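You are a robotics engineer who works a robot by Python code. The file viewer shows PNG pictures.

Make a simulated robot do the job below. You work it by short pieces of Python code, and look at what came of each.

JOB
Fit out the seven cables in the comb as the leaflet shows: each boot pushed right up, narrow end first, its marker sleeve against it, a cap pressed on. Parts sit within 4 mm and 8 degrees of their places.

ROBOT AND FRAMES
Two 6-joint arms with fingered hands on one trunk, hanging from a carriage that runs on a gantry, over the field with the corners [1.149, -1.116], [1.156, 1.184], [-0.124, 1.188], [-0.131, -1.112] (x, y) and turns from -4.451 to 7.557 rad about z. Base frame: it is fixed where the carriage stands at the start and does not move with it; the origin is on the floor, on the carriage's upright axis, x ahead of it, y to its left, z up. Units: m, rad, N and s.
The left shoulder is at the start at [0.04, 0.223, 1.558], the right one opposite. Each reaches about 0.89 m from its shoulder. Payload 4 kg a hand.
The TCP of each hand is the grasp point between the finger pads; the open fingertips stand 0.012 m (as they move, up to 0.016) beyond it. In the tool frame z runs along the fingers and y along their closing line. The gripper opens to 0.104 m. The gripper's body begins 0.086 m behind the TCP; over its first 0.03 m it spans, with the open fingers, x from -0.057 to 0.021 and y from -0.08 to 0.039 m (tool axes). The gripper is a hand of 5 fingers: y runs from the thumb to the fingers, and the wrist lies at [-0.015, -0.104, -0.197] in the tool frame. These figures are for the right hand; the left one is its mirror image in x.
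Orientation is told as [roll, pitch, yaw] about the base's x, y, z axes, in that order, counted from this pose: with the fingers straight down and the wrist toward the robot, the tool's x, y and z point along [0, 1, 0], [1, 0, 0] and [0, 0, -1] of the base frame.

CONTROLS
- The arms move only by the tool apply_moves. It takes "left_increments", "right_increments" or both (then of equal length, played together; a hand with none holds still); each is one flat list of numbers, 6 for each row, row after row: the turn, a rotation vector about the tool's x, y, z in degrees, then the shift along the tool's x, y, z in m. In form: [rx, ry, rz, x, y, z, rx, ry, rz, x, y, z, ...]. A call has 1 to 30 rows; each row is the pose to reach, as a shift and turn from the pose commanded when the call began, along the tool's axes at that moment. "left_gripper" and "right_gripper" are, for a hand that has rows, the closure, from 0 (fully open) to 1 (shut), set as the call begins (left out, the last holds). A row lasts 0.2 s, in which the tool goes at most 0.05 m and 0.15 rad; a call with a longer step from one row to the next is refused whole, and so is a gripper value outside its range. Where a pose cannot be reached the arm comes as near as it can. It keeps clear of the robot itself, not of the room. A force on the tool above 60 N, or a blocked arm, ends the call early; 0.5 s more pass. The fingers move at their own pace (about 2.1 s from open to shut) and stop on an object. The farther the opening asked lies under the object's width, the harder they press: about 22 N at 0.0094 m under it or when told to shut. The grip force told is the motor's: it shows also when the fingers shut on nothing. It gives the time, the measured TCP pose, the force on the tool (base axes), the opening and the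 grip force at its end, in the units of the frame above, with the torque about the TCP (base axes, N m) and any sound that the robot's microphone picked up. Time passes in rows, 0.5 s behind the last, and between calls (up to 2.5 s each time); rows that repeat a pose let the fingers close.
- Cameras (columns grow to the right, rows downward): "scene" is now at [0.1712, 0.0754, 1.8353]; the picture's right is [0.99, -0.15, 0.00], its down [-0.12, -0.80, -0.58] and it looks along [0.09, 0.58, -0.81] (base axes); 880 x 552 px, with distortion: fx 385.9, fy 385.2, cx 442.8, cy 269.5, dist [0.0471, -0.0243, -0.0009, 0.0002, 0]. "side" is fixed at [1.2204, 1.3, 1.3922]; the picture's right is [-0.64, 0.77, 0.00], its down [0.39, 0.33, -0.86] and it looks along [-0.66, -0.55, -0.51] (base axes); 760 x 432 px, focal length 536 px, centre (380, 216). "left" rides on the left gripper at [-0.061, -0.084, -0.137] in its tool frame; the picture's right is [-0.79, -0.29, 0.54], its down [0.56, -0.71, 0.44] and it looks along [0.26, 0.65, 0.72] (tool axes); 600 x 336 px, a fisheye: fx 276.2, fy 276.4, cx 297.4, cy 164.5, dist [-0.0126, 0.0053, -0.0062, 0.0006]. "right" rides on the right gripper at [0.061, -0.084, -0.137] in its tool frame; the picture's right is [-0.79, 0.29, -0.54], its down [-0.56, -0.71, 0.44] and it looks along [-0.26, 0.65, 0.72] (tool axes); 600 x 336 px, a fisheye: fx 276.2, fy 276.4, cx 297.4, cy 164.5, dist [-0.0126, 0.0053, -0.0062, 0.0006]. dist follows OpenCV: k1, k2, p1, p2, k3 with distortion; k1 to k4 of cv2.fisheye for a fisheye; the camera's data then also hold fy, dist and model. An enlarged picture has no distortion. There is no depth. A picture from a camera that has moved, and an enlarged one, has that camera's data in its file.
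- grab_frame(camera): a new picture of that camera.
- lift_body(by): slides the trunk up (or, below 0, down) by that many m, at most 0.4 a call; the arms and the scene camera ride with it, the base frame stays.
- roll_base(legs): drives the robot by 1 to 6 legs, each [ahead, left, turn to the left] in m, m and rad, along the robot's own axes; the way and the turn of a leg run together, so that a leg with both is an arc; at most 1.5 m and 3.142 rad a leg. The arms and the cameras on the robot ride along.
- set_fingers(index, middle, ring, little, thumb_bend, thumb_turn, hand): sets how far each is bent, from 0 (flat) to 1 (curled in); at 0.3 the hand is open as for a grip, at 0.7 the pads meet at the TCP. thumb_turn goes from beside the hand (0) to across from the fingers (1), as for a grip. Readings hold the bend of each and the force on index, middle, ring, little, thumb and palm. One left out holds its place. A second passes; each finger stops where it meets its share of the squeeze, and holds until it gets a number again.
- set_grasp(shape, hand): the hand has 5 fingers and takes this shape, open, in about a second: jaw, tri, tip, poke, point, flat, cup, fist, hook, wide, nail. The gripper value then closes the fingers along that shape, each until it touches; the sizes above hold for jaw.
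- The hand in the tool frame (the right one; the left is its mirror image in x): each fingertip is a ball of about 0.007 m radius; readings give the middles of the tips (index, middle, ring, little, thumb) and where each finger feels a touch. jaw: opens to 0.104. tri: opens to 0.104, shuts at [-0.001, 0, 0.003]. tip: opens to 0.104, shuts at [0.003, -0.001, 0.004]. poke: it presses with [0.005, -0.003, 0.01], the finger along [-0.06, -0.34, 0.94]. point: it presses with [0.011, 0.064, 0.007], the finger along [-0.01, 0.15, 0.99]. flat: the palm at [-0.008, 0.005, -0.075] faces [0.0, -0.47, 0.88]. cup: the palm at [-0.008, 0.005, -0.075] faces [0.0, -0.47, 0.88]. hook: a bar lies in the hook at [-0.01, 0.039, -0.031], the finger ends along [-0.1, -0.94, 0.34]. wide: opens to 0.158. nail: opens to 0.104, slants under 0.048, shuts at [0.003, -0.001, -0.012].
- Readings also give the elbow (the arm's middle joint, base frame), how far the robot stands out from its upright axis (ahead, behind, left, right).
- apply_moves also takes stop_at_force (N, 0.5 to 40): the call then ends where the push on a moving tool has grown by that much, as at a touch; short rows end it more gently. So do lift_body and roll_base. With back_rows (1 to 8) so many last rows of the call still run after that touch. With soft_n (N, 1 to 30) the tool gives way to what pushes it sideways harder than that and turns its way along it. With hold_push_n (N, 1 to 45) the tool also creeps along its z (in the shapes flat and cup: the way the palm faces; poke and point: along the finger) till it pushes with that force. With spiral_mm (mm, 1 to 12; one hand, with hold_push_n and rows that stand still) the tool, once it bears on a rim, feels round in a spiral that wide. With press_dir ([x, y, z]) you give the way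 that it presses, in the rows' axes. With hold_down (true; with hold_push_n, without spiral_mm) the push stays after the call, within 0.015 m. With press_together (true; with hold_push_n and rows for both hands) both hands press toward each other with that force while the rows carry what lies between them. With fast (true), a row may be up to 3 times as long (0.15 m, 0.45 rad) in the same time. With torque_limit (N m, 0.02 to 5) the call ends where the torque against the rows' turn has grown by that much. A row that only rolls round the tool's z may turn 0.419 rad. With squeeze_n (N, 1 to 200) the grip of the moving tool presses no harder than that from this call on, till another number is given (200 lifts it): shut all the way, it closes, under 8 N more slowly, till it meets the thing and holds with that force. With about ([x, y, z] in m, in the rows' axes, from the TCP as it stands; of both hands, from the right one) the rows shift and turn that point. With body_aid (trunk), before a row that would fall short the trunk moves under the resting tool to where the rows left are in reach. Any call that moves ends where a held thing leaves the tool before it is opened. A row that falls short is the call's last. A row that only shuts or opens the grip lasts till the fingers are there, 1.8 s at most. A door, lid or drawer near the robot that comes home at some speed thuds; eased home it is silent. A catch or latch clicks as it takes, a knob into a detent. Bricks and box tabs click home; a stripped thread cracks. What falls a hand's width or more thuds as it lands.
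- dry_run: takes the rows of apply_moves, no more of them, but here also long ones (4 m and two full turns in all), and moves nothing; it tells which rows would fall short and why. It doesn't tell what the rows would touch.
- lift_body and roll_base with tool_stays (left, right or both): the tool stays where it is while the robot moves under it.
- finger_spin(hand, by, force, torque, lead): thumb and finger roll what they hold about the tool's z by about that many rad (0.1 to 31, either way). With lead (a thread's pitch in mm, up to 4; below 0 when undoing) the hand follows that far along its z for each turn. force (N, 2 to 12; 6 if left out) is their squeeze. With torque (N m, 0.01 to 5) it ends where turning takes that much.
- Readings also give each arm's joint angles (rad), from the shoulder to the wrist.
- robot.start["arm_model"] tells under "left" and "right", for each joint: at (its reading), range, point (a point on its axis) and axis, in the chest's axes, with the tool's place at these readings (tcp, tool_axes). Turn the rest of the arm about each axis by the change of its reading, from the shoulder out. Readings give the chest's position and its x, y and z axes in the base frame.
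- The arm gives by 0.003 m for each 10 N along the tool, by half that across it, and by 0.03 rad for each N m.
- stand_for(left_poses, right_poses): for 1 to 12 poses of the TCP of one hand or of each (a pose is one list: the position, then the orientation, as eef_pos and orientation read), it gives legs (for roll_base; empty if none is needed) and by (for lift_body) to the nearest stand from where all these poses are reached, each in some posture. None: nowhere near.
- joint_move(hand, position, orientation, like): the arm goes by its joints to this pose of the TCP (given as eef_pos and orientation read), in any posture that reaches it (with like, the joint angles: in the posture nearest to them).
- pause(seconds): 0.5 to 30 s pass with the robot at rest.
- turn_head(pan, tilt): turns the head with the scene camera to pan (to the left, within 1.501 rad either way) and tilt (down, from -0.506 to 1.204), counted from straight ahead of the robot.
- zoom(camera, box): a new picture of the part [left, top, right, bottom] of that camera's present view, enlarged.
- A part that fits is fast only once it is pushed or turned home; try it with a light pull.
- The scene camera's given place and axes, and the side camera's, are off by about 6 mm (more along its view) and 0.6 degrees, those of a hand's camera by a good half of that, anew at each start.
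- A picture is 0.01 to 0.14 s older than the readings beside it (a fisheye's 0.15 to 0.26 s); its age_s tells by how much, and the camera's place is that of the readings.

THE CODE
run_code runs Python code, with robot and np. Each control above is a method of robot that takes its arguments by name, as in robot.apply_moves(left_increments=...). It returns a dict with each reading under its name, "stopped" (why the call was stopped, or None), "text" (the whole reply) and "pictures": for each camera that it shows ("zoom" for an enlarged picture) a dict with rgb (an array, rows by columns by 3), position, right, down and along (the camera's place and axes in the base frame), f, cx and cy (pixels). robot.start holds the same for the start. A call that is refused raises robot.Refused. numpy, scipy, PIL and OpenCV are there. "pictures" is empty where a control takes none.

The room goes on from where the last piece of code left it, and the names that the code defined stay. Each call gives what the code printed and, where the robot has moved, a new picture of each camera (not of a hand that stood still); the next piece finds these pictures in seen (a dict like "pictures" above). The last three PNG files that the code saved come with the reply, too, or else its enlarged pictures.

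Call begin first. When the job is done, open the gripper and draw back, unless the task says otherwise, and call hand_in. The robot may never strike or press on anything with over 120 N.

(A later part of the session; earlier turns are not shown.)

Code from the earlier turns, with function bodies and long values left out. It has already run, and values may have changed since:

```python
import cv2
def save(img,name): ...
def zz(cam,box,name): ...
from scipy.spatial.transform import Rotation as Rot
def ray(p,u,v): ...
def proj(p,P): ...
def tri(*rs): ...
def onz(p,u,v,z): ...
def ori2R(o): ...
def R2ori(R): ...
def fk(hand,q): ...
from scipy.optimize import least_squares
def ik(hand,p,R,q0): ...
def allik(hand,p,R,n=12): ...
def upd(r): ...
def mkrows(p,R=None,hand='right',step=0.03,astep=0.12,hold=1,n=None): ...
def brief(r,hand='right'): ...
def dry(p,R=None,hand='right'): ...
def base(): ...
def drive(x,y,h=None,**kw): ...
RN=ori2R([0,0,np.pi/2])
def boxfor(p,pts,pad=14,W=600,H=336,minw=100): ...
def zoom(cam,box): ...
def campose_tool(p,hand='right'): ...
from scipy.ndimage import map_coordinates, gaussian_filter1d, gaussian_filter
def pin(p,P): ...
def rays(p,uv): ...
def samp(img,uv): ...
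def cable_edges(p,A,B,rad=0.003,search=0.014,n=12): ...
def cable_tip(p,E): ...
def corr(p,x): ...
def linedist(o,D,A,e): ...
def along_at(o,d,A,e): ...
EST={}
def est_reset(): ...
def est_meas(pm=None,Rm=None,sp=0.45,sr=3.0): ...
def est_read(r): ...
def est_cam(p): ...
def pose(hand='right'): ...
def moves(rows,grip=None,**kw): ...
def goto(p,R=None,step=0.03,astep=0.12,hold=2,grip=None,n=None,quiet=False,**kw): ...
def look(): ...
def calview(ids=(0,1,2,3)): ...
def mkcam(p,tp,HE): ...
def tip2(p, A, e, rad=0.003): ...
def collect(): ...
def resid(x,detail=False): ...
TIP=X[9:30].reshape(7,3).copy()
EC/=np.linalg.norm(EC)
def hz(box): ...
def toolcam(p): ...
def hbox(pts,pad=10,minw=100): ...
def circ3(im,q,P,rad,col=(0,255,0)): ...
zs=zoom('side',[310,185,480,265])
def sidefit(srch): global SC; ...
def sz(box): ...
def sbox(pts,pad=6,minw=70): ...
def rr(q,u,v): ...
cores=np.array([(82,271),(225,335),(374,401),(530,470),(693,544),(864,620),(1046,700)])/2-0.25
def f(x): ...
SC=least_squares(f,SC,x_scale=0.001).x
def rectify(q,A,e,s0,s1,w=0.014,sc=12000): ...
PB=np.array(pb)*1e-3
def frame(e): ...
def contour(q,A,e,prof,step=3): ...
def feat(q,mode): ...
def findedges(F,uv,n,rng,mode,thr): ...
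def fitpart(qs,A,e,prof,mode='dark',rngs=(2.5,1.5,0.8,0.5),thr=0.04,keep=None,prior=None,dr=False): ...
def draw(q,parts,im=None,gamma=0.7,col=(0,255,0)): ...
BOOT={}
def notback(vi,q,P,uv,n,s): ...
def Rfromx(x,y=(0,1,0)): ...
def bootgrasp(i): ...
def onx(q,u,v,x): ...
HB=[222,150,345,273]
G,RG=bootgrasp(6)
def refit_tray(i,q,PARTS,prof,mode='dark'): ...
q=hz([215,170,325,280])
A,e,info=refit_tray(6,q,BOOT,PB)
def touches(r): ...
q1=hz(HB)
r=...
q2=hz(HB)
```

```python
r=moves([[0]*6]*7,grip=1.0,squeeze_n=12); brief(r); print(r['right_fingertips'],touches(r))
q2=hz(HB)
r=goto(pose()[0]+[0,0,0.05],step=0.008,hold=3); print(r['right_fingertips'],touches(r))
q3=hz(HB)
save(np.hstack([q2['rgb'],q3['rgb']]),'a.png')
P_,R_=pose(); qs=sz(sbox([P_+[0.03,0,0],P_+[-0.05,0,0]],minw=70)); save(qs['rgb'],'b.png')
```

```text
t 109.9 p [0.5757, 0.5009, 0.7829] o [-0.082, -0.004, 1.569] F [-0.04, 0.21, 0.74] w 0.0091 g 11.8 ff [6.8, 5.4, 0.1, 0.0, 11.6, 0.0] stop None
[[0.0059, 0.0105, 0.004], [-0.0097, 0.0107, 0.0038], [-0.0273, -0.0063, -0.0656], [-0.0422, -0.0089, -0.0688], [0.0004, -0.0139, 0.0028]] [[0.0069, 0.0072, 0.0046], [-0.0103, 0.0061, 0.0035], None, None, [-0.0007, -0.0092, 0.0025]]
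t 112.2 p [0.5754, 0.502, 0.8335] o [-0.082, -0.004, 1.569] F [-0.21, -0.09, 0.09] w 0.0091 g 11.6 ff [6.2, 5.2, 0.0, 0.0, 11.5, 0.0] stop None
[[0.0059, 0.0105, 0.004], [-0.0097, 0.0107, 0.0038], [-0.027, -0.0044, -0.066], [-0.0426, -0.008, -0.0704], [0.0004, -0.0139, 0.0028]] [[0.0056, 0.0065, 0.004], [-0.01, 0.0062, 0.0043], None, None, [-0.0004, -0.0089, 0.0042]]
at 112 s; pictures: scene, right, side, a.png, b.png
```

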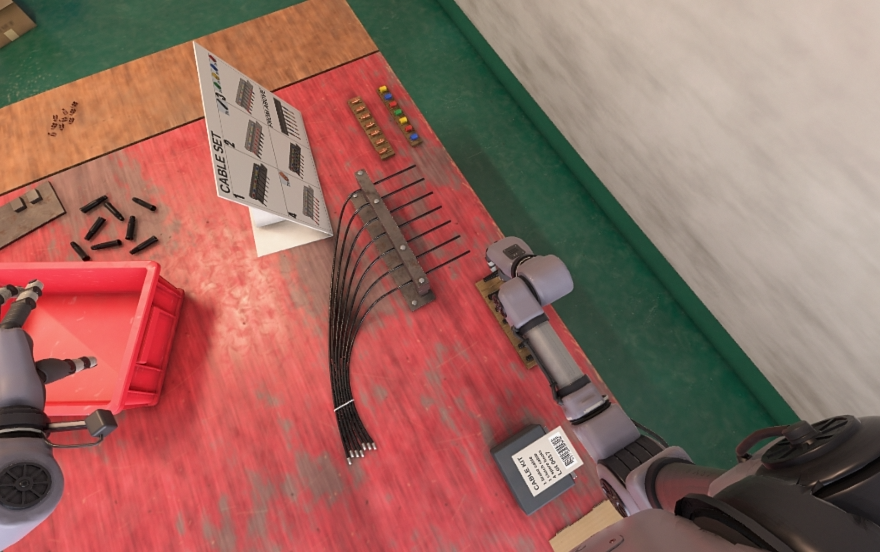

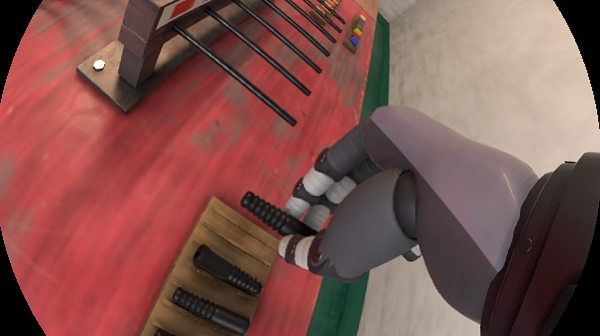

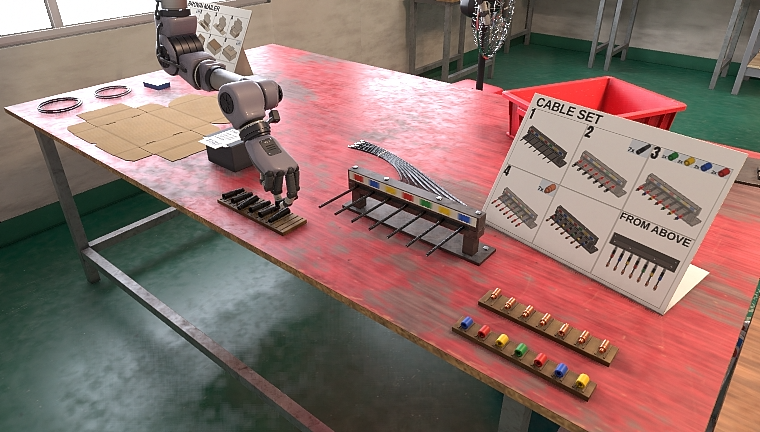

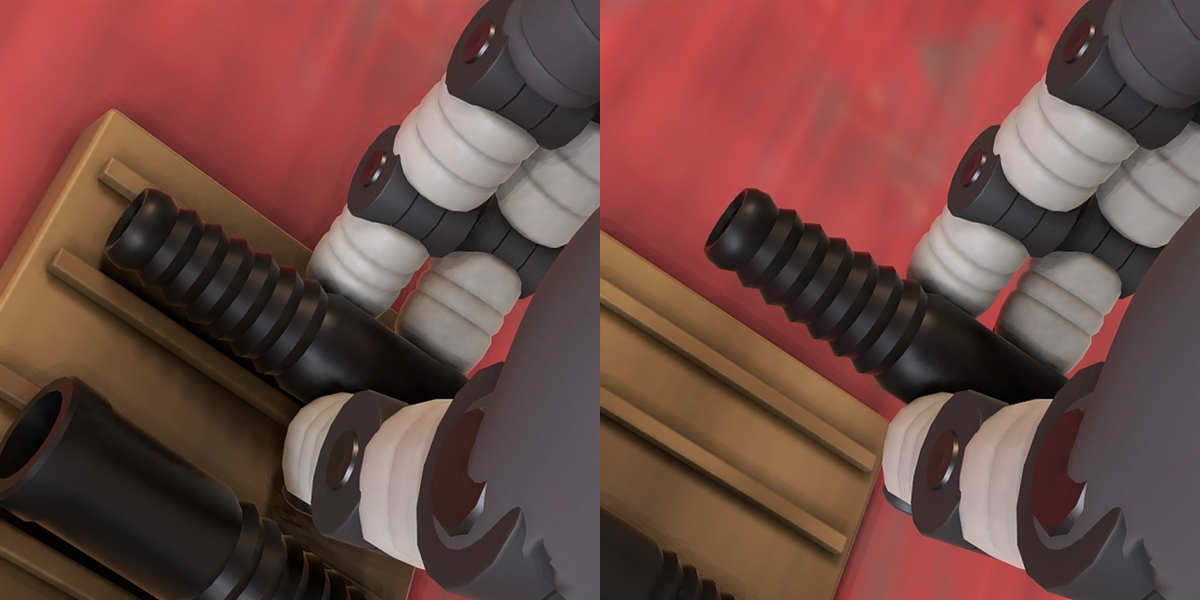

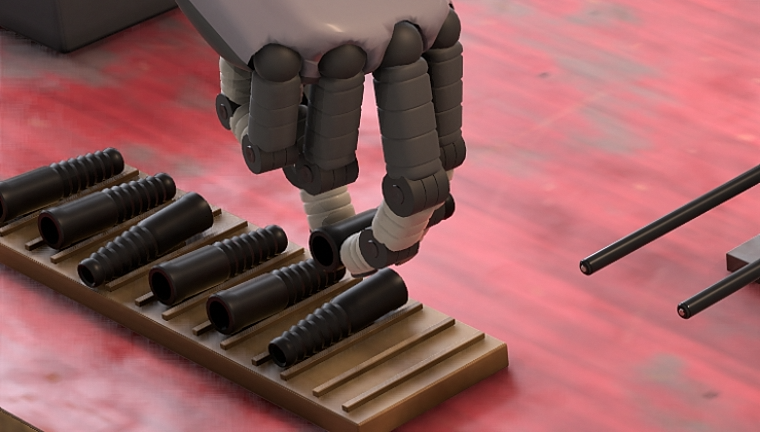

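```python
def notfinger(vi,q,P,uv,n,s):
    out=samp(q['rgb'],uv+n*4); ins=samp(q['rgb'],uv-n*4)
    return ((out[:,0]-out[:,2])/(out[:,0]+out[:,2]+10)>0.17)&(ins.max(1)<110)
IH=[np.array([0.039,-0.0015,0.004]),np.array([-1.,0,0])]
qt=toolcam(q3)
A,e,info=fitpart([qt],*IH,PB,keep=notfinger,prior=lambda A,e:np.r_[(A+e*0.039-[0,-0.0015,0.004])/[0.005,0.0007,0.0007],(e-[-1,0,0])/[.1,.03,.02]],dr=False); print(A,e,info)
IH=[A,e]
def target_pose(IH,Aw,ew,roll=0.0):
    # tool pose that puts the part's lead point on Aw with axis ew
    Rn=Rot.from_rotvec([roll,0,0]).as_matrix()@RN; a=Rn@IH[1]; w=np.cross(a,ew); R=Rot.from_rotvec(w/max(np.linalg.norm(w),1e-12)*np.arctan2(np.linalg.norm(w),a@ew)).as_matrix()@Rn
    return Aw-R@IH[0],R
P,R=target_pose(IH,TIP[0]+EC*0.005,EC); print(P,R2ori(R))
r=goto([P[0]+0.01,0.52,0.84],R,hold=1)
r=goto(P+[0.005,0,0],R,hold=2); look()
r=goto(P,R,hold=3)
HB2=[210,150,320,260]
qh=hz(HB2); qs=sz(sbox([TIP[0]-EC*0.04,TIP[0]+EC*0.07],minw=70))
P_,R_=pose(); pp=[(P_+R_@IH[0],R_@IH[1],PB)]
save(draw(qh,pp),'a.png'); save(cv2.resize(draw(qs,pp),None,fx=1.6,fy=1.6),'b.png')
```

```text
[0.0388 0.0003 0.0062] [-0.9989 -0.0395 -0.0245] {'n': [139], 'med': [0.058], 'dr': np.float64(-0.0), 'sd': [0.09, 0.3, 0.5, 13.99, 5.28]}
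[0.5886 0.5794 0.8356] [ 0.0245 -0.0005  1.6055]
t 113.3 p [0.5987, 0.5202, 0.8408] o [0.021, 0.0, 1.607] F [1.0, -0.2, -0.9] w 0.0091 g 12.1 ff [6.3, 4.7, 0.0, 0.0, 11.2, 0.0] stop None
t 114.8 p [0.5948, 0.5788, 0.8352] o [0.021, 0.0, 1.607] F [0.02, 0.09, -0.07] w 0.0095 g 12.0 ff [6.7, 4.7, 0.0, 0.1, 11.6, 0.0] stop None
t 115.7 p [0.5903, 0.579, 0.8365] o [0.021, 0.0, 1.607] F [0.11, 0.02, 0.1] w 0.0095 g 11.6 ff [6.8, 4.7, 0.0, 0.0, 11.6, 0.0] stop None
at 116 s; pictures: scene, right, side, a.png, b.png
```

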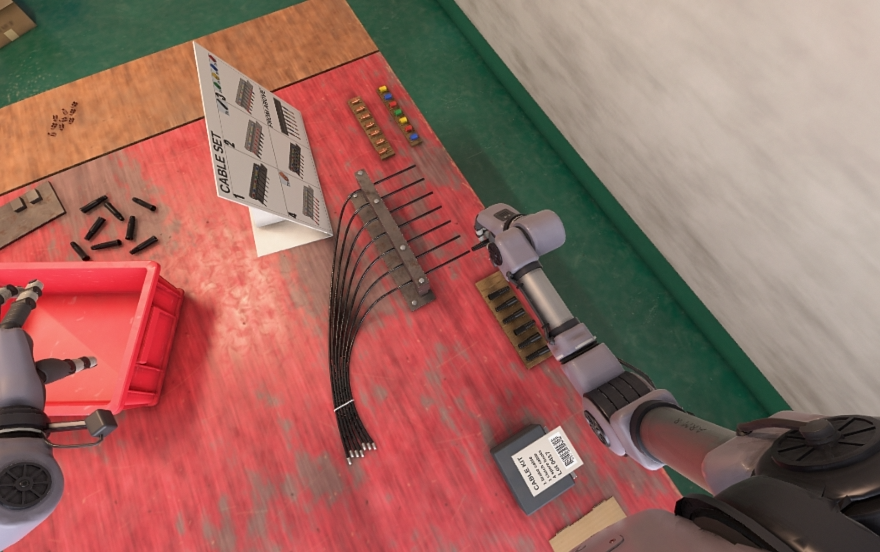

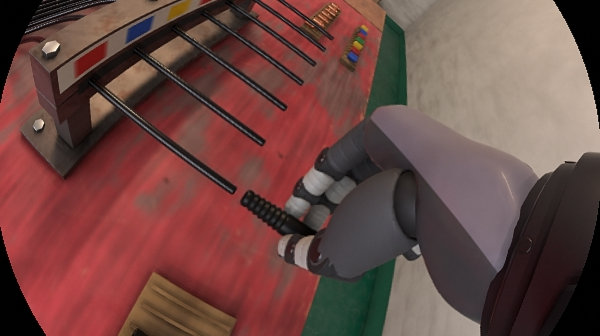

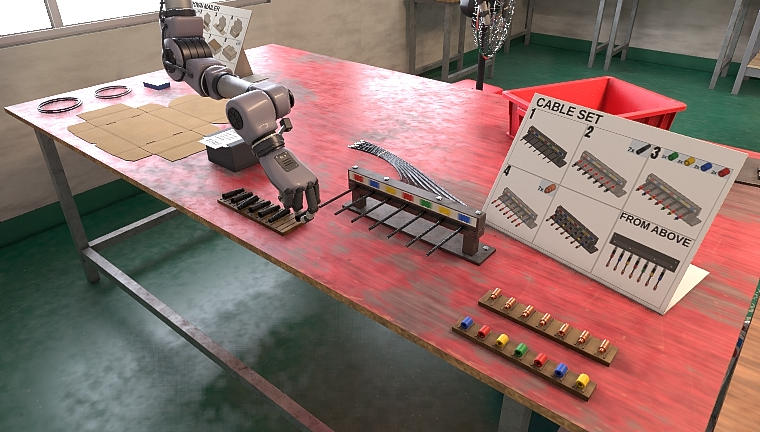

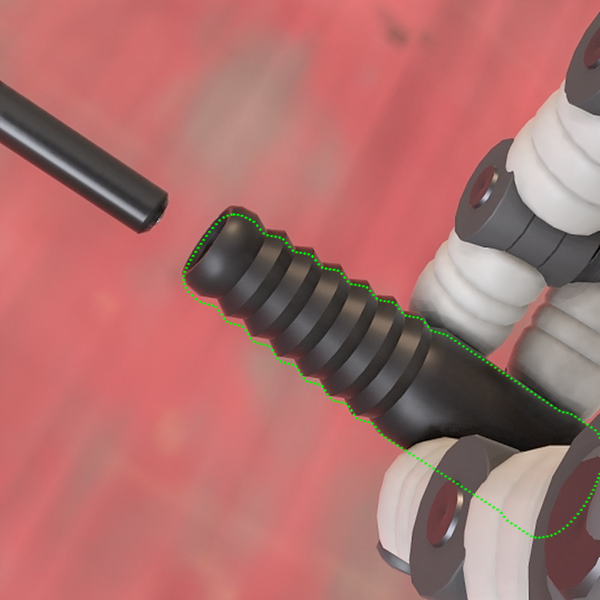

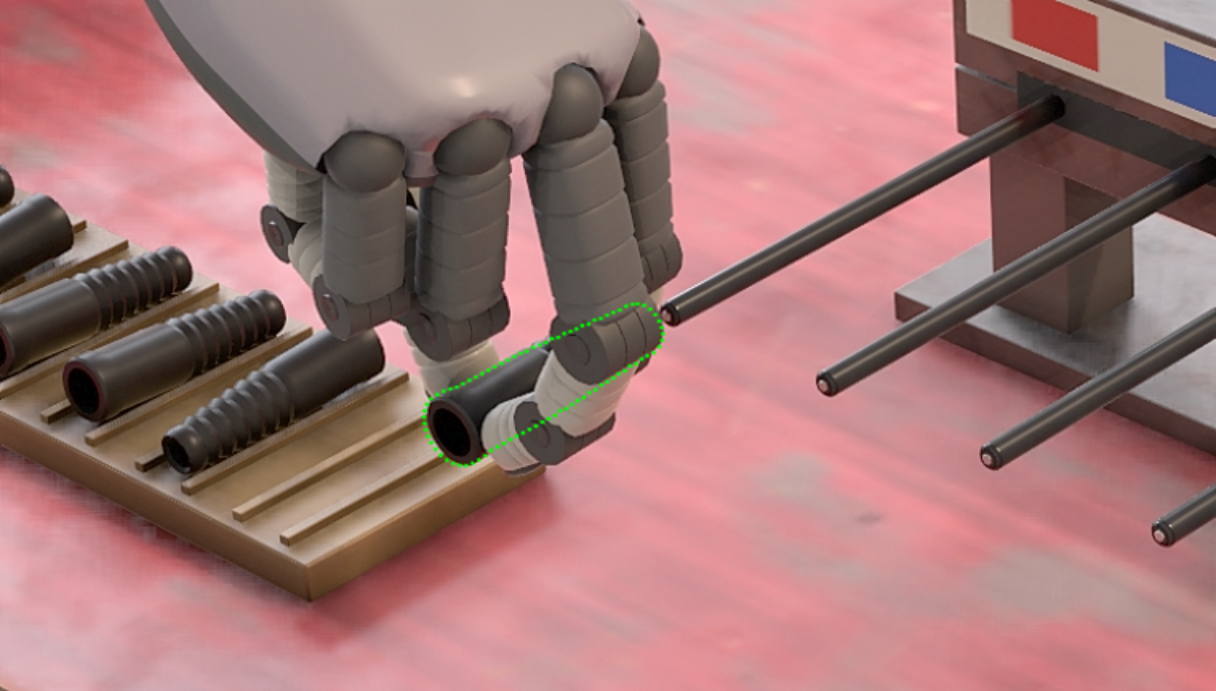

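```python
PC=np.array([(0,2.05),(0.75,2.8),(45,2.8)])*1e-3
def shiftcam(q,d):
    q=dict(q); q['position']=q['position']+d; return q
def lock_hand(q,i,tip=True):
    A,e,info=fitpart([q],TIP[i],-EC,PC,rngs=(2.0,1.0,0.5),keep=lambda vi,q,P,uv,n,s:(s<0.044)&((s>0.001)|tip)&notfinger2(q,uv,n),
        prior=lambda A,e:np.r_[(A-TIP[i])/0.002,(A-TIP[i])@((TIP[i]-q['position'])/np.linalg.norm(TIP[i]-q['position']))/0.0001,(e+EC)/0.01])
    return shiftcam(q,TIP[i]-A),(A-TIP[i])*1e3,info,e
def notfinger2(q,uv,n):
    out=samp(q['rgb'],uv+n*4); return ((out[:,0]-out[:,2])/(out[:,0]+out[:,2]+10)>0.12)
def core(q,i):
    u,v=pin(q,TIP[i]+EC*0.0003)[0][0]; g=q['rgb'].astype(float).sum(2); sc=q['f']/pin(q,TIP[i])[1][0]*1e-3
    if not(20<u<g.shape[1]-20 and 20<v<g.shape[0]-20): return None
    dog=gaussian_filter(g,0.6*sc)-gaussian_filter(g,1.3*sc); u0,v0=int(round(u)),int(round(v)); k=int(1.2*sc)
    w=dog[v0-k:v0+k+1,u0-k:u0+k+1]; j=np.unravel_index(np.argmax(w),w.shape); u,v=u0-k+j[1],v0-k+j[0]
    k=int(2*sc); yy,xx=np.mgrid[v-k:v+k+1,u-k:u+k+1]; G=g[v-k:v+k+1,u-k:u+k+1]; m=((xx-u)/0.8)**2+(yy-v)**2<(1.6*sc)**2
    w=np.clip(G-0.5*(G[m].max()+G[m].min()),0,None)*m
    return np.array([(w*xx).sum()/w.sum(),(w*yy).sum()/w.sum()])
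# side camera: store per-cable image offsets from the clean calibration picture
qz=corr(zs,SC); SOFF=[]
for i in range(7):
    c=core(qz,i); d=rays(qz,c)[0]; w=TIP[i]+EC*0.0003-qz['position']; SOFF.append(w-d*(w@d)); print(i,c,SOFF[-1]*1e3)
for i in range(4):
    c=core(qs,i)
    if c is not None: d=rays(qs,c)[0]; w=TIP[i]+EC*0.0003-qs['position']; print(i,c,(w-d*(w@d))*1e3)
qh2,d,info,e=lock_hand(qh,0); print(d,info,e)
qs2=shiftcam(qs,SOFF[0])
def keepb(vi,q,P,uv,n,s):
    out=samp(q['rgb'],uv+n*4); ins=samp(q['rgb'],uv-n*4)
    k=((out[:,0]-out[:,2])/(out[:,0]+out[:,2]+10)>0.12)&(ins.max(1)<110)
    if vi==1: k&=(s>0.028)
    return k
A0,e0=pp[0][:2]
A,e,info=fitpart([qh2,qs2],A0,e0,PB,keep=keepb,rngs=(1.5,1.0,0.6,0.5),prior=lambda A,e:np.r_[(A-A0)/0.003,(e-e0)/0.05]); print((A-TIP[0])*1e3,e-EC,info)
print('in hand',R_.T@(A+d*1e-3-P_),R_.T@e)
save(draw(qh2,[(A,e,PB),(TIP[0],-EC,PC)]),'a.png'); save(cv2.resize(draw(qs2,[(A,e,PB),(TIP[0],-EC,PC)])[130:330,220:520],None,fx=4,fy=4),'b.png')
```

```text
0 [ 37.4411 138.1759] [-1.1967  0.5533  0.6946]
1 [108.3237 170.6296] [-1.3579  0.4216  1.0912]
2 [185.1398 200.0145] [ 0.0926  0.1355 -0.2647]
3 [262.683 234.   ] [ 0.0572  0.4475 -0.542 ]
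4 [344.856  271.5071] [-0.0373  0.2991 -0.2474]
5 [430.8492 310.1935] [-0.1077  0.0617  0.0728]
6 [521.4813 350.5384] [-0.0636 -0.2665  0.2909]
0 [415.1916 197.1916] [-0.1819  0.0374  0.1671]
1 [513.251  239.2215] [ 0.0294  0.1411 -0.2078]
2 [615.9861 285.223 ] [ 0.0271  0.0611 -0.1019]
3 [723.8981 333.4777] [-0.0051  0.0303 -0.026 ]
[-1.3022 -0.0319 -0.1881] {'n': [105], 'med': [0.037], 'dr': np.float64(-0.0), 'sd': [0.07, 0.06, 0.09, 7.53, 7.03]} [-1.      0.0081  0.0008]
[ 6.5172  1.5623 -1.1406] [-0.0007 -0.0298  0.0166] {'n': [152, 5], 'med': [0.053, 0.196], 'dr': np.float64(-0.0), 'sd': [0.06, 0.27, 0.45, 8.06, 7.53]}
in hand [0.0388 0.0019 0.0074] [-0.9968 -0.0697 -0.0402]
at 116 s; pictures: a.png, b.png
```

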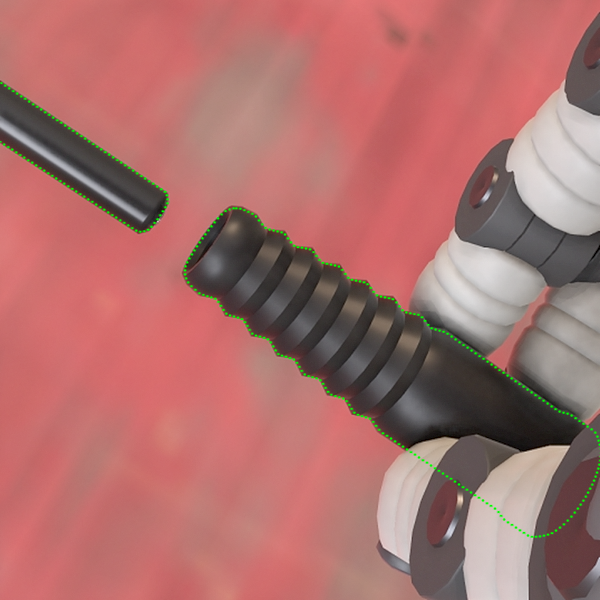

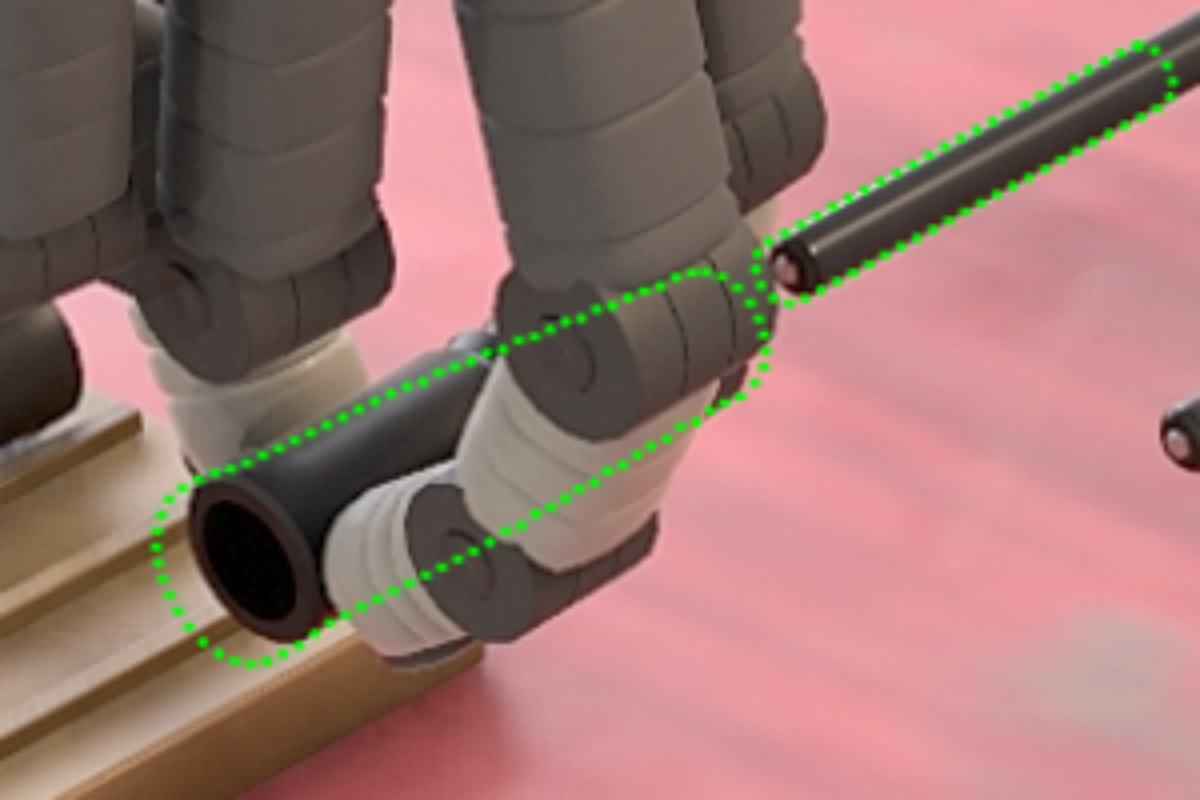

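```python
SOFF=[]
for i in range(7):
    d=rays(qz,cores[i])[0]; w=TIP[i]+EC*0.0003-qz['position']; SOFF.append(w-d*(w@d))
print(np.array(SOFF)*1e3)
def moves(rows,grip=None,**kw):
    rows=np.array(rows,float).reshape(-1,6); kw['right_increments']=rows.ravel().tolist()
    if grip is not None: kw['right_gripper']=float(grip)
    r=upd(robot.apply_moves(**kw)); last=rows[-1]
    if r['stopped'] or 'hold_push_n' in kw or 'soft_n' in kw:
        EST['p']=np.array(r['right_eef_pos'],float); EST['vp']=0.45**2; EST['lastp']=list(r['right_eef_pos'])
        if np.abs(rows[:,:3]).max()>1 or 'soft_n' in kw: EST['vr']=100.
    else:
        EST['p']=EST['p']+EST['R']@last[3:]; EST['R']=EST['R']@Rot.from_rotvec(np.radians(last[:3])).as_matrix()
        dist=np.linalg.norm(last[3:]); ang=np.radians(np.linalg.norm(last[:3]))
        EST['vp']+=0.1**2+(4*dist)**2+(0.7*ang)**2; EST['vr']+=0.15**2+(5*dist)**2+(3*ang)**2
    est_read(r); return r
r=goto(pose()[0]+[0.02,0,0],hold=0)
r=goto([0.615,0.62,0.83],ori2R([0,0,np.pi/2-0.6]),hold=4); look()
P_,R_=pose(); qh=hz(HB2); qs=sz(sbox([P_+R_@[0.045,0,0],P_-R_@[0.02,0,0]],minw=70))
IH=[np.array([0.0388,0.0005,0.0052]),np.array([-1,-0.04,-0.01])]
A0,e0=P_+R_@IH[0],R_@IH[1]
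def keepb(vi,q,P,uv,n,s):
    out=samp(q['rgb'],uv+n*4); ins=samp(q['rgb'],uv-n*5)
    return ((out[:,0]-out[:,2])/(out[:,0]+out[:,2]+10)>0.12)&(ins.max(1)<130)
A,e,info=fitpart([qh,qs],A0,e0,PB,keep=keepb,rngs=(2,1.0,0.6,0.5),prior=lambda A,e:np.r_[(A-A0)/0.003,(e-e0)/0.05]); print(info)
print('in hand',R_.T@(A-P_),R_.T@e)
save(draw(qh,[(A,e,PB)]),'a.png'); save(cv2.resize(draw(qs,[(A,e,PB)])[116:316,230:530],None,fx=4,fy=4),'b.png')
```

```text
[[-0.0275  0.0882 -0.0827]
 [ 0.0065 -0.0259  0.024 ]
 [ 0.0783 -0.0683 -0.0151]
 [ 0.0049  0.1464 -0.1607]
 [-0.0543  0.2316 -0.1612]
 [-0.0925  0.0633  0.0533]
 [ 0.0417 -0.3047  0.197 ]]
t 116.4 p [0.6103, 0.5783, 0.8363] o [0.021, 0.0, 1.607] F [-0.9, 0.7, -0.6] w 0.0095 g 12.6 ff [6.8, 4.7, 0.0, 0.0, 11.6, 0.0] stop None
t 118.4 p [0.6153, 0.6197, 0.8294] o [0.002, -0.004, 0.969] F [0.35, -0.04, -0.04] w 0.0095 g 12.2 ff [6.7, 4.6, 0.1, 0.0, 11.5, 0.1] stop None
{'n': [153, 4], 'med': [0.059, 0.066], 'dr': np.float64(-0.0), 'sd': [0.1, 0.1, 0.22, 4.94, 4.74]}
in hand [0.0389 0.002  0.0076] [-0.9946 -0.0819 -0.0639]
at 118 s; pictures: scene, right, side, a.png, b.png
```

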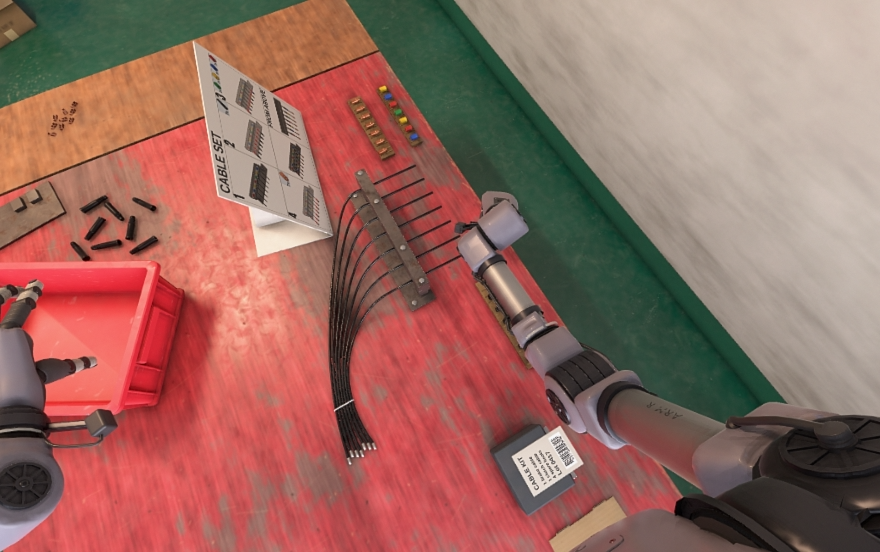

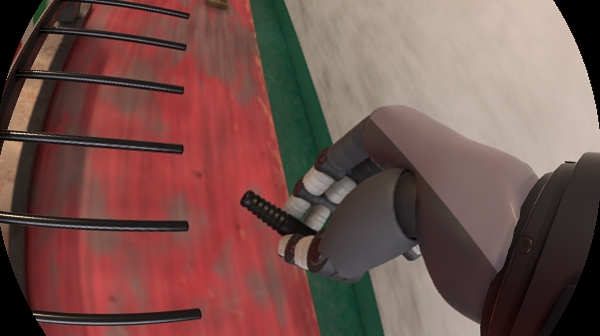

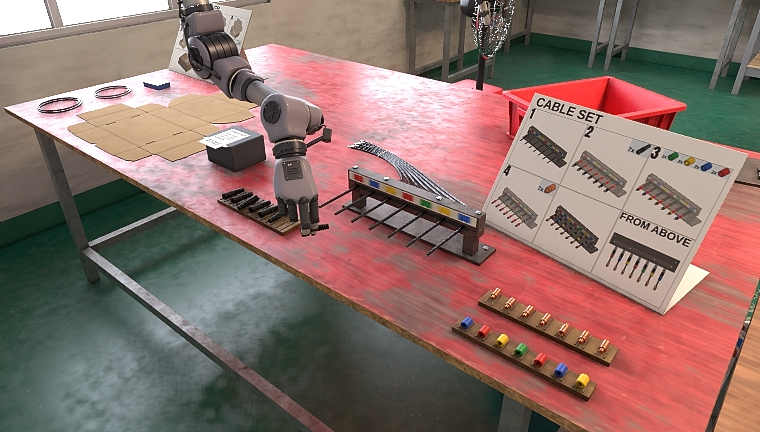

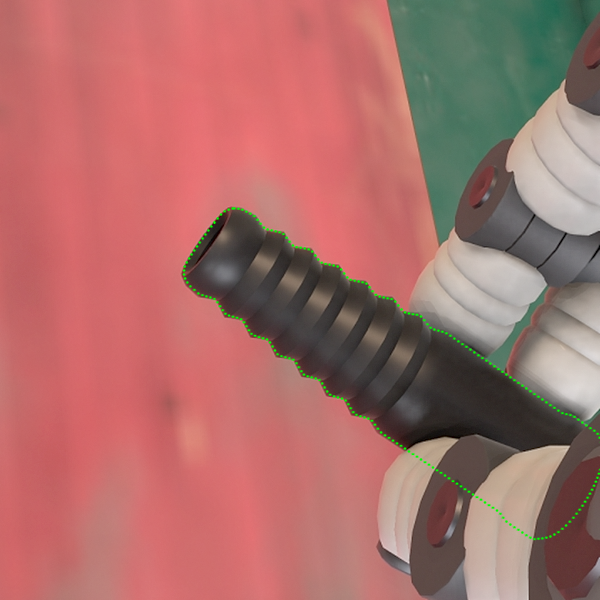

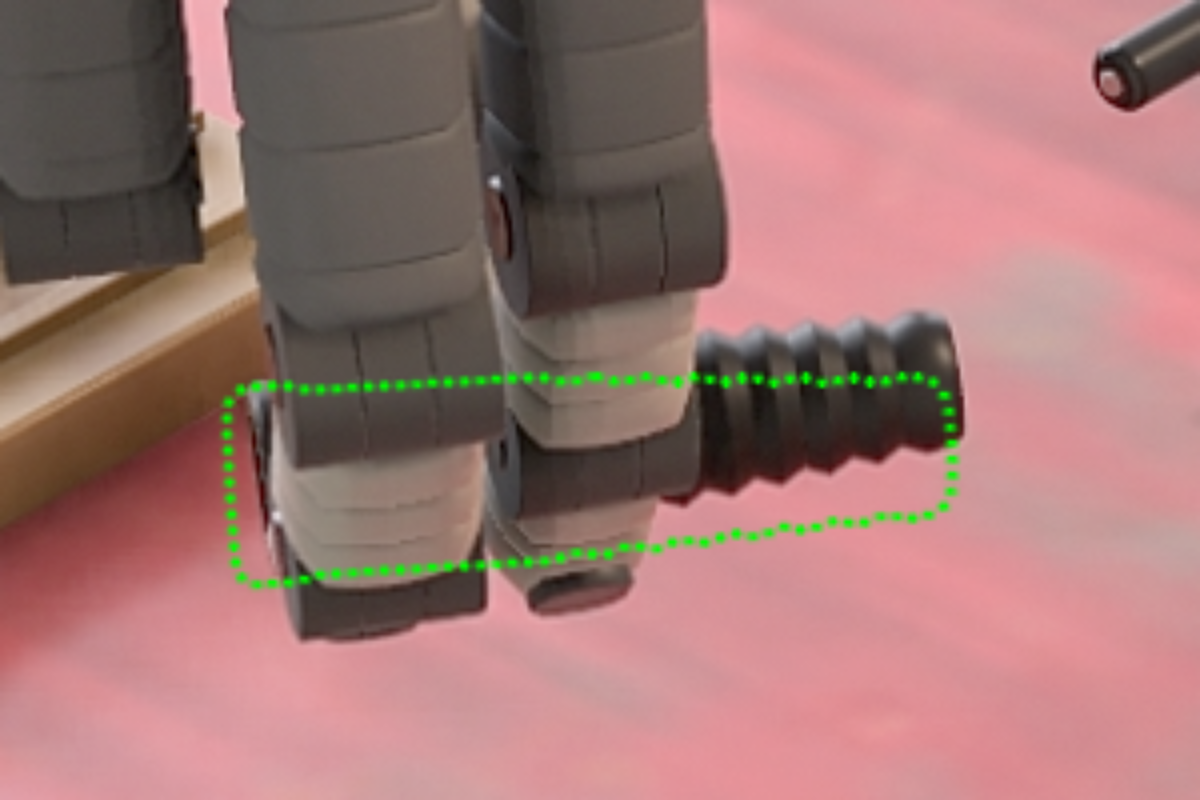

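```python
IH=[np.array([0.0395,-0.001,0.002]),np.array([-1,-0.02,0.03])]
A0,e0=P_+R_@IH[0],R_@IH[1]
best=None
for k in (1.0,0.99,0.98,0.97):
    A,e,info=fitpart([qh,qs],A0,e0,PB*k,keep=keepb,rngs=(2.5,1.5,1.0,0.6,0.5),dr=True,prior=lambda A,e:np.r_[(A-A0)/0.005,(e-e0)/0.1]); print(k,info)
    print('   in hand',R_.T@(A-P_),R_.T@e,R_.T@(A+e*0.039-P_))
    if k==0.98: best=A,e,info
A,e,info=best; PB2=PB*0.98; PB2[:,1]+=info['dr']*1e-3
save(cv2.resize(draw(qh,[(A,e,PB2)])[150:500,150:550],None,fx=2.5,fy=2.5),'a.png'); save(cv2.resize(draw(qs,[(A,e,PB2)])[116:316,230:530],None,fx=4,fy=4),'b.png')
```

```text
1.0 {'n': [136, 29], 'med': [0.062, 0.106], 'dr': np.float64(-0.181), 'sd': [0.05, 0.05, 0.07, 2.99, 2.93]}
   in hand [ 0.0401 -0.001   0.0026] [-0.9993 -0.0304  0.0238] [ 0.0011 -0.0022  0.0035]
0.99 {'n': [143, 27], 'med': [0.061, 0.109], 'dr': np.float64(-0.117), 'sd': [0.05, 0.05, 0.08, 3.65, 3.4]}
   in hand [ 0.0399 -0.0007  0.0031] [-0.9983 -0.0542 -0.0198] [ 0.001  -0.0028  0.0024]
0.98 {'n': [151, 25], 'med': [0.073, 0.061], 'dr': np.float64(-0.055), 'sd': [0.05, 0.05, 0.08, 3.53, 3.29]}
   in hand [ 0.0397 -0.0007  0.0031] [-0.9984 -0.0539 -0.0184] [ 0.0007 -0.0028  0.0024]
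0.97 {'n': [158, 25], 'med': [0.06, 0.101], 'dr': np.float64(-0.002), 'sd': [0.05, 0.05, 0.07, 2.91, 2.77]}
   in hand [ 0.0396 -0.0009  0.0027] [-0.9993 -0.0339  0.0156] [ 0.0006 -0.0022  0.0034]
at 118 s; pictures: a.png, b.png
```

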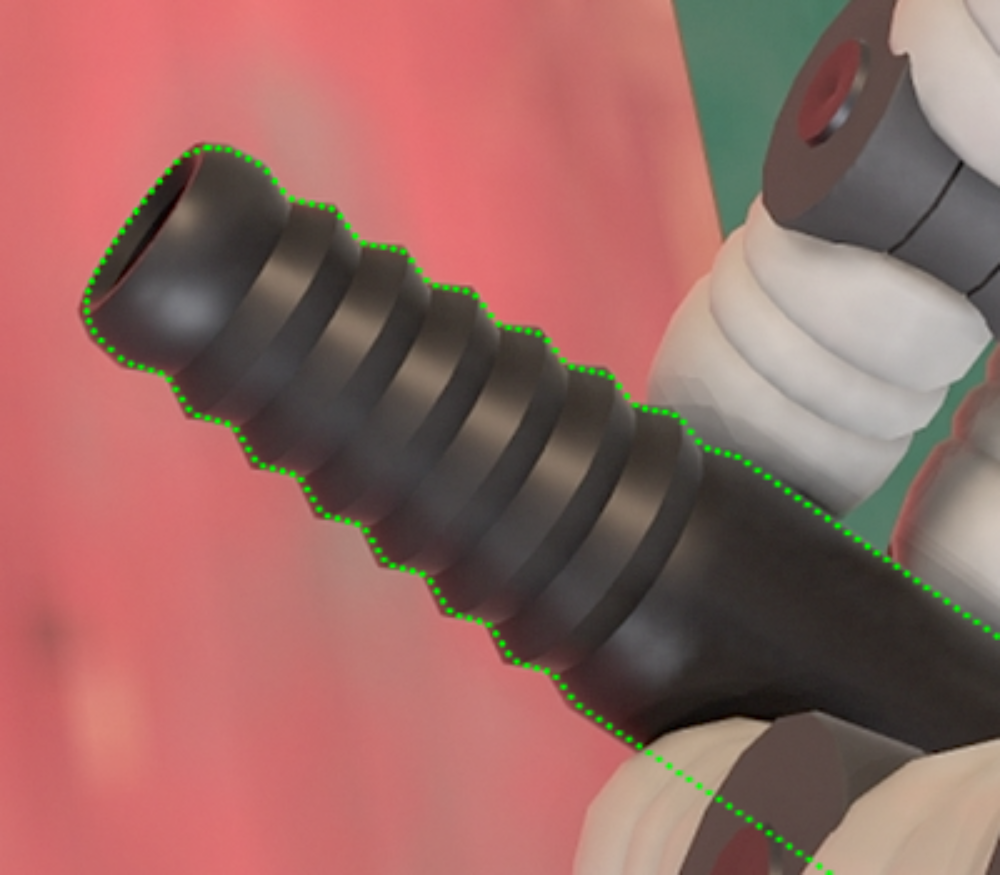

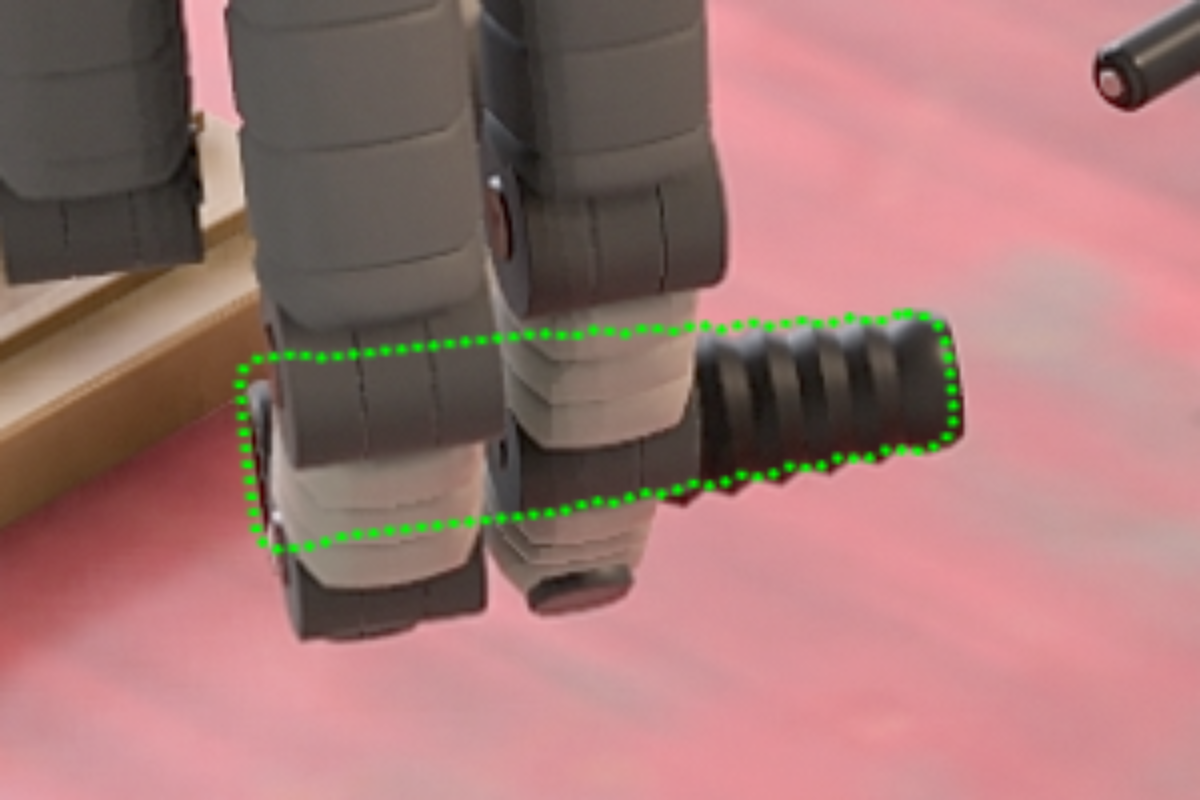

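```python
def fitpart2(qs,A,e,prof,mode='dark',rngs=(2.5,1.5,1.0,0.6,0.5),thr=0.04,keep=None,prior=None,sig=(0.3,0.3,1.5,0.7)):
    A=np.array(A,float); e=np.array(e,float)/np.linalg.norm(e); Fs=[feat(q,mode) for q in qs]; A0,e0=A.copy(),e.copy(); nv=len(qs); NU=np.zeros((nv,4)); L=prof[-1,0]
    def vprof(k):
        p=prof.copy(); t=p[:,0]/L; p[:,1]+=NU[k,0]+NU[k,1]*t; p[:,0]+=NU[k,2]+NU[k,3]*t; return p
    SG=np.tile(np.array(sig)*1e-3,(nv,1)); SG[0,2]=1e-6
    for rg in rngs:
        D=[]
        for vi,(q,F) in enumerate(zip(qs,Fs)):
            sc=q['f']/pin(q,A)[1][0]*1e-3; P,uv,n,s,_=contour(q,A,e,vprof(vi),step=3 if sc>6 else 1)
            d,ok=findedges(F,uv,n,max(2.0,rg*sc),mode,thr)
            if keep is not None: ok&=keep(vi,q,P,uv+n*d[:,None],n,s)
            D.append((q,P[ok],(uv+n*d[:,None])[ok],n[ok],sc,s[ok]/L))
        a,b=frame(e)
        def res(x):
            out=[]; Rr=Rot.from_rotvec(a*x[3]+b*x[4])
            for k,(q,P,T,n,sc,t) in enumerate(D):
                if not len(P): out.append(np.zeros(1)); continue
                u=x[5+4*k:9+4*k]; w=P-A; rad=w-np.outer(w@e,e); rad/=np.linalg.norm(rad,axis=1)[:,None]+1e-12
                Pn=A+x[:3]+Rr.apply(w+rad*(u[0]+u[1]*t)[:,None]+np.outer(u[2]+u[3]*t,e))
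                out.append(((pin(q,Pn)[0]-T)*n).sum(1)/sc)
            return out
        def f(x):
            out=np.concatenate(res(x))/(0.15*max(1,rg*1.5)); out=np.sign(out)*np.sqrt(np.log1p(out**2)*2)
            An=A+x[:3]; en=Rot.from_rotvec(a*x[3]+b*x[4]).apply(e)
            return np.r_[out*0.5,prior(An,en) if prior else np.r_[(An-A0)/0.005,(en-e0)/0.1],((NU+x[5:].reshape(nv,4))/SG).ravel()]
        s=least_squares(f,np.zeros(5+4*nv),x_scale=[1e-3]*3+[0.02]*2+[1e-4,1e-4,1e-3,1e-3]*nv,max_nfev=30); x=s.x; rs=res(x)
        A=A+x[:3]; e=Rot.from_rotvec(a*x[3]+b*x[4]).apply(e); NU+=x[5:].reshape(nv,4)
    info=dict(n=[len(d[1]) for d in D],med=[round(float(np.median(np.abs(r_))),3) for r_ in rs],nu=np.round(NU*1e3,2).tolist(),sd=np.round(np.sqrt(np.diag(np.linalg.inv(s.jac.T@s.jac)))[:5]*1e3,2).tolist())
    fitpart2.profs=[vprof(k) for k in range(nv)]; fitpart2.pts=[d[2] for d in D]
    return A,e,info
def show(q,A,e,prof,pts=None,half=(200,150),out=600,extra=()):
    c=pin(q,A+e*prof[-1,0]*0.4)[0][0]; k=out/(2*half[0]); M=np.array([[k,0,out/2-k*c[0]],[0,k,k*half[1]-k*c[1]]])
    im=cv2.warpAffine((255*(q['rgb']/255.)**0.75).astype(np.uint8),M,(out,int(2*k*half[1])),flags=cv2.INTER_CUBIC)
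    for (A_,e_,p_) in [(A,e,prof)]+list(extra):
        cs=contour(q,A_,e_,p_)[4]; cs=cs[::max(1,int(18/k))]@M[:,:2].T+M[:,2]
        for a in cs: cv2.circle(im,(int(a[0]*16),int(a[1]*16)),12,(0,255,0),-1,cv2.LINE_AA,4)
    if pts is not None:
        for a in pts[::2]@M[:,:2].T+M[:,2]: cv2.circle(im,(int(a[0]*16),int(a[1]*16)),12,(0,255,255),-1,cv2.LINE_AA,4)
    return im
def show2(qs,A,e,mm=36,extra=()):
    ims=[]
    for k,q in enumerate(qs):
        sc=q['f']/pin(q,A)[1][0]*1e-3; ims.append(show(q,A,e,fitpart2.profs[k],fitpart2.pts[k],half=(mm*sc,mm*sc*0.7),extra=extra)[:418])
    return np.hstack(ims)
PB=PB*0.98; PB[:,1]-=0.00005
A,e,info=fitpart2([qh,qs],A0,e0,PB,keep=keepb); print(info); print('   in hand',R_.T@(A-P_),R_.T@e,R_.T@(A+e*0.039-P_))
save(show2([qh,qs],A,e),'a.png')
IH=[R_.T@(A-P_),R_.T@e]
```

```text
{'n': [158, 153], 'med': [0.05, 0.073], 'nu': [[-0.05, 0.18, 0.0, -0.57], [-0.34, -0.17, -0.64, -0.11]], 'sd': [0.05, 0.05, 0.04, 2.37, 2.28]}
   in hand [ 0.0396 -0.0008  0.0029] [-0.9992 -0.0404  0.0042] [ 0.0006 -0.0024  0.0031]
at 118 s; pictures: a.png
```

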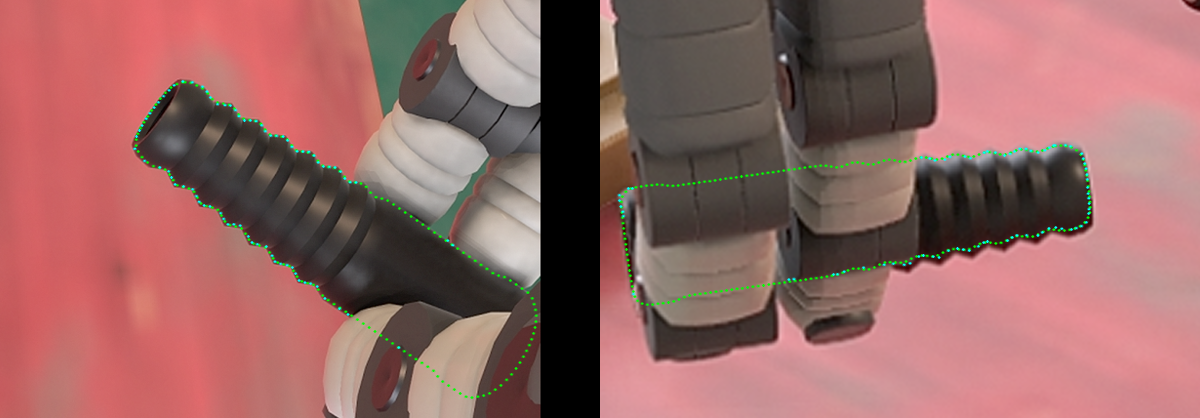

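```python
def feat(q,mode):
    im=q['rgb'].astype(float)
    if mode=='dark': F=((im[...,0]-im[...,2])/(im[...,0]+im[...,2]+25)*1.5+0.35*np.log(im[...,0]+25))[...,None]
    elif mode=='lum': F=((0.6*im[...,0]+0.4*im[...,1])/120)[...,None]
    elif mode=='rgb': F=im/120*np.array([0.7,1,0.7])
    else:
        L=np.log(im+25); F=np.stack([L[...,0]-L[...,1],L[...,1]-L[...,2],L.mean(2)*0.8],-1)
    return gaussian_filter(F,(0.6,0.6,0))
def findedges(F,uv,n,rng,mode,thr):
    s=np.arange(-rng-2,rng+2.01,0.5); pts=uv[:,None]+s[None,:,None]*n[:,None]; t=np.c_[-n[:,1],n[:,0]]
    V=np.mean([np.stack([map_coordinates(F[...,c],[(pts+k*t[:,None])[...,1],(pts+k*t[:,None])[...,0]],order=1,mode='nearest') for c in range(F.shape[2])],-1) for k in (-0.7,0,0.7)],0)
    G=gaussian_filter1d(V,1.3,axis=1,order=1)*2; G=G[...,0] if F.shape[2]==1 else np.linalg.norm(G,axis=2)
    Gw=G*np.exp(-0.5*(s/(rng*1.2))**2); j=4+np.argmax(Gw[:,4:-4],1); ii=np.arange(len(j))
    for _ in range(2): j=np.clip(j+(G[ii,j+1]>G[ii,j])-1*(G[ii,j-1]>G[ii,j]),1,len(s)-2)
    a,b,c=G[ii,j-1],G[ii,j],G[ii,j+1]
    off=np.clip(0.5*(a-c)/np.minimum(a-2*b+c,-1e-9),-1,1); H,W=F.shape[:2]
    ok=(b>thr)&(b>=a)&(b>=c)&(uv[:,0]>rng+2)&(uv[:,0]<W-rng-3)&(uv[:,1]>rng+2)&(uv[:,1]<H-rng-3)
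    return s[j]+0.5*off,ok
def keepb(vi,q,P,uv,n,s):
    out=samp(q['rgb'],uv+n*4); ins=samp(q['rgb'],uv-n*5)
    k=((out[:,0]-out[:,2])/(out[:,0]+out[:,2]+10)>0.10)&(ins.max(1)<130)&(out[:,0]>120)
    return k&((s<0.021) if vi==1 else (s<0.036))
A,e,info=fitpart2([qh,qs],A0,e0,PB,keep=keepb,mode='lum',thr=0.06); print(info); print('   in hand',R_.T@(A-P_),R_.T@e,R_.T@(A+e*0.039-P_))
save(show2([qh,qs],A,e),'a.png')
IH=[R_.T@(A-P_),R_.T@e]
P,R=target_pose(IH,TIP[0]+EC*0.005,EC); print(P,R2ori(R))
r=goto(P+[0.02,0,0],R,hold=2); look()
r=goto(P,R,hold=3)
qh=hz(HB2); qs=sz(sbox([TIP[0]-EC*0.04,TIP[0]+EC*0.07],minw=70))
def lock_hand(q,i,tip=True):
    T=TIP[i]; v=(T-q['position'])/np.linalg.norm(T-q['position'])
    A,e,info=fitpart2([q],T,-EC,PC,mode='lum',rngs=(2.0,1.0,0.5),keep=lambda vi,q,P,uv,n,s:(s<0.043)&((s>0.001)|tip)&notfinger2(q,uv,n),
        prior=lambda A,e:np.r_[(A-T)/0.003,(A-T)@v/0.0001,(e+EC)/0.01],sig=(0.2,0.01,0.001,0.001))
    return shiftcam(q,T-A),(A-T)*1e3,info,e
qh2,d,info,e=lock_hand(qh,0); print(d,info,e)
P_,R_=pose(); A0,e0=P_+R_@IH[0]-d*1e-3,R_@IH[1]
def fit_n1(q,A0,e0,prof,keep,mode='lum',**kw):
    v=(A0-q['position'])/np.linalg.norm(A0-q['position'])
    return fitpart2([q],A0,e0,prof,keep=keep,mode=mode,thr=0.06,rngs=(2,1,0.5),prior=lambda A,e:np.r_[(A-A0)/0.004,(A-A0)@v/0.0001,(e-e0)/0.1,(e-e0)@v/0.002],**kw)
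A,e,info=fit_n1(qh2,A0,e0,PB,keepb); print('offset',(A-TIP[0])*1e3,e-EC,info,'change',(A-A0)*1e3)
save(np.hstack([show(qh2,A,e,PB,half=(300,210),extra=[(TIP[0],-EC,PC)]),show(shiftcam(qs,SOFF[0]),A,e,PB,half=(100,70),extra=[(TIP[0],-EC,PC)])]),'b.png')
```

```text
{'n': [182, 152], 'med': [0.06, 0.068], 'nu': [[0.17, 0.04, 0.0, -0.24], [-0.35, 0.02, -0.92, -0.91]], 'sd': [0.05, 0.05, 0.05, 3.65, 3.44]}
   in hand [ 0.0396 -0.0005  0.0036] [-0.9992 -0.0384  0.0107] [ 0.0006 -0.002   0.004 ]
[0.5891 0.5802 0.8344] [-0.0107  0.0002  1.6045]
t 120.1 p [0.6082, 0.5799, 0.8365] o [-0.015, -0.001, 1.606] F [-0.08, -0.01, -0.23] w 0.0094 g 12.7 ff [6.7, 4.3, 0.0, 0.0, 11.3, 0.0] stop None
t 121.1 p [0.5883, 0.5796, 0.8342] o [-0.005, 0.003, 1.608] F [-0.04, -0.2, 0.13] w 0.0103 g 11.5 ff [6.5, 4.7, 0.0, 0.1, 11.4, 0.0] stop None
[-0.8184 -0.6344 -0.4999] {'n': [118], 'med': [0.014], 'nu': [[0.13, -0.0, 0.0, -0.0]], 'sd': [0.07, 0.06, 0.09, 7.63, 7.1]} [-1.      0.0042  0.0004]
offset [ 6.1323 -0.7736 -0.1019] [-0.0004  0.0302  0.0141] {'n': [179], 'med': [0.047], 'nu': [[0.23, 0.02, 0.0, -0.06]], 'sd': [0.05, 0.06, 0.09, 2.23, 2.24]} change [ 0.6731 -1.1073 -0.5316]
at 121 s; pictures: scene, right, side, a.png, b.png
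```

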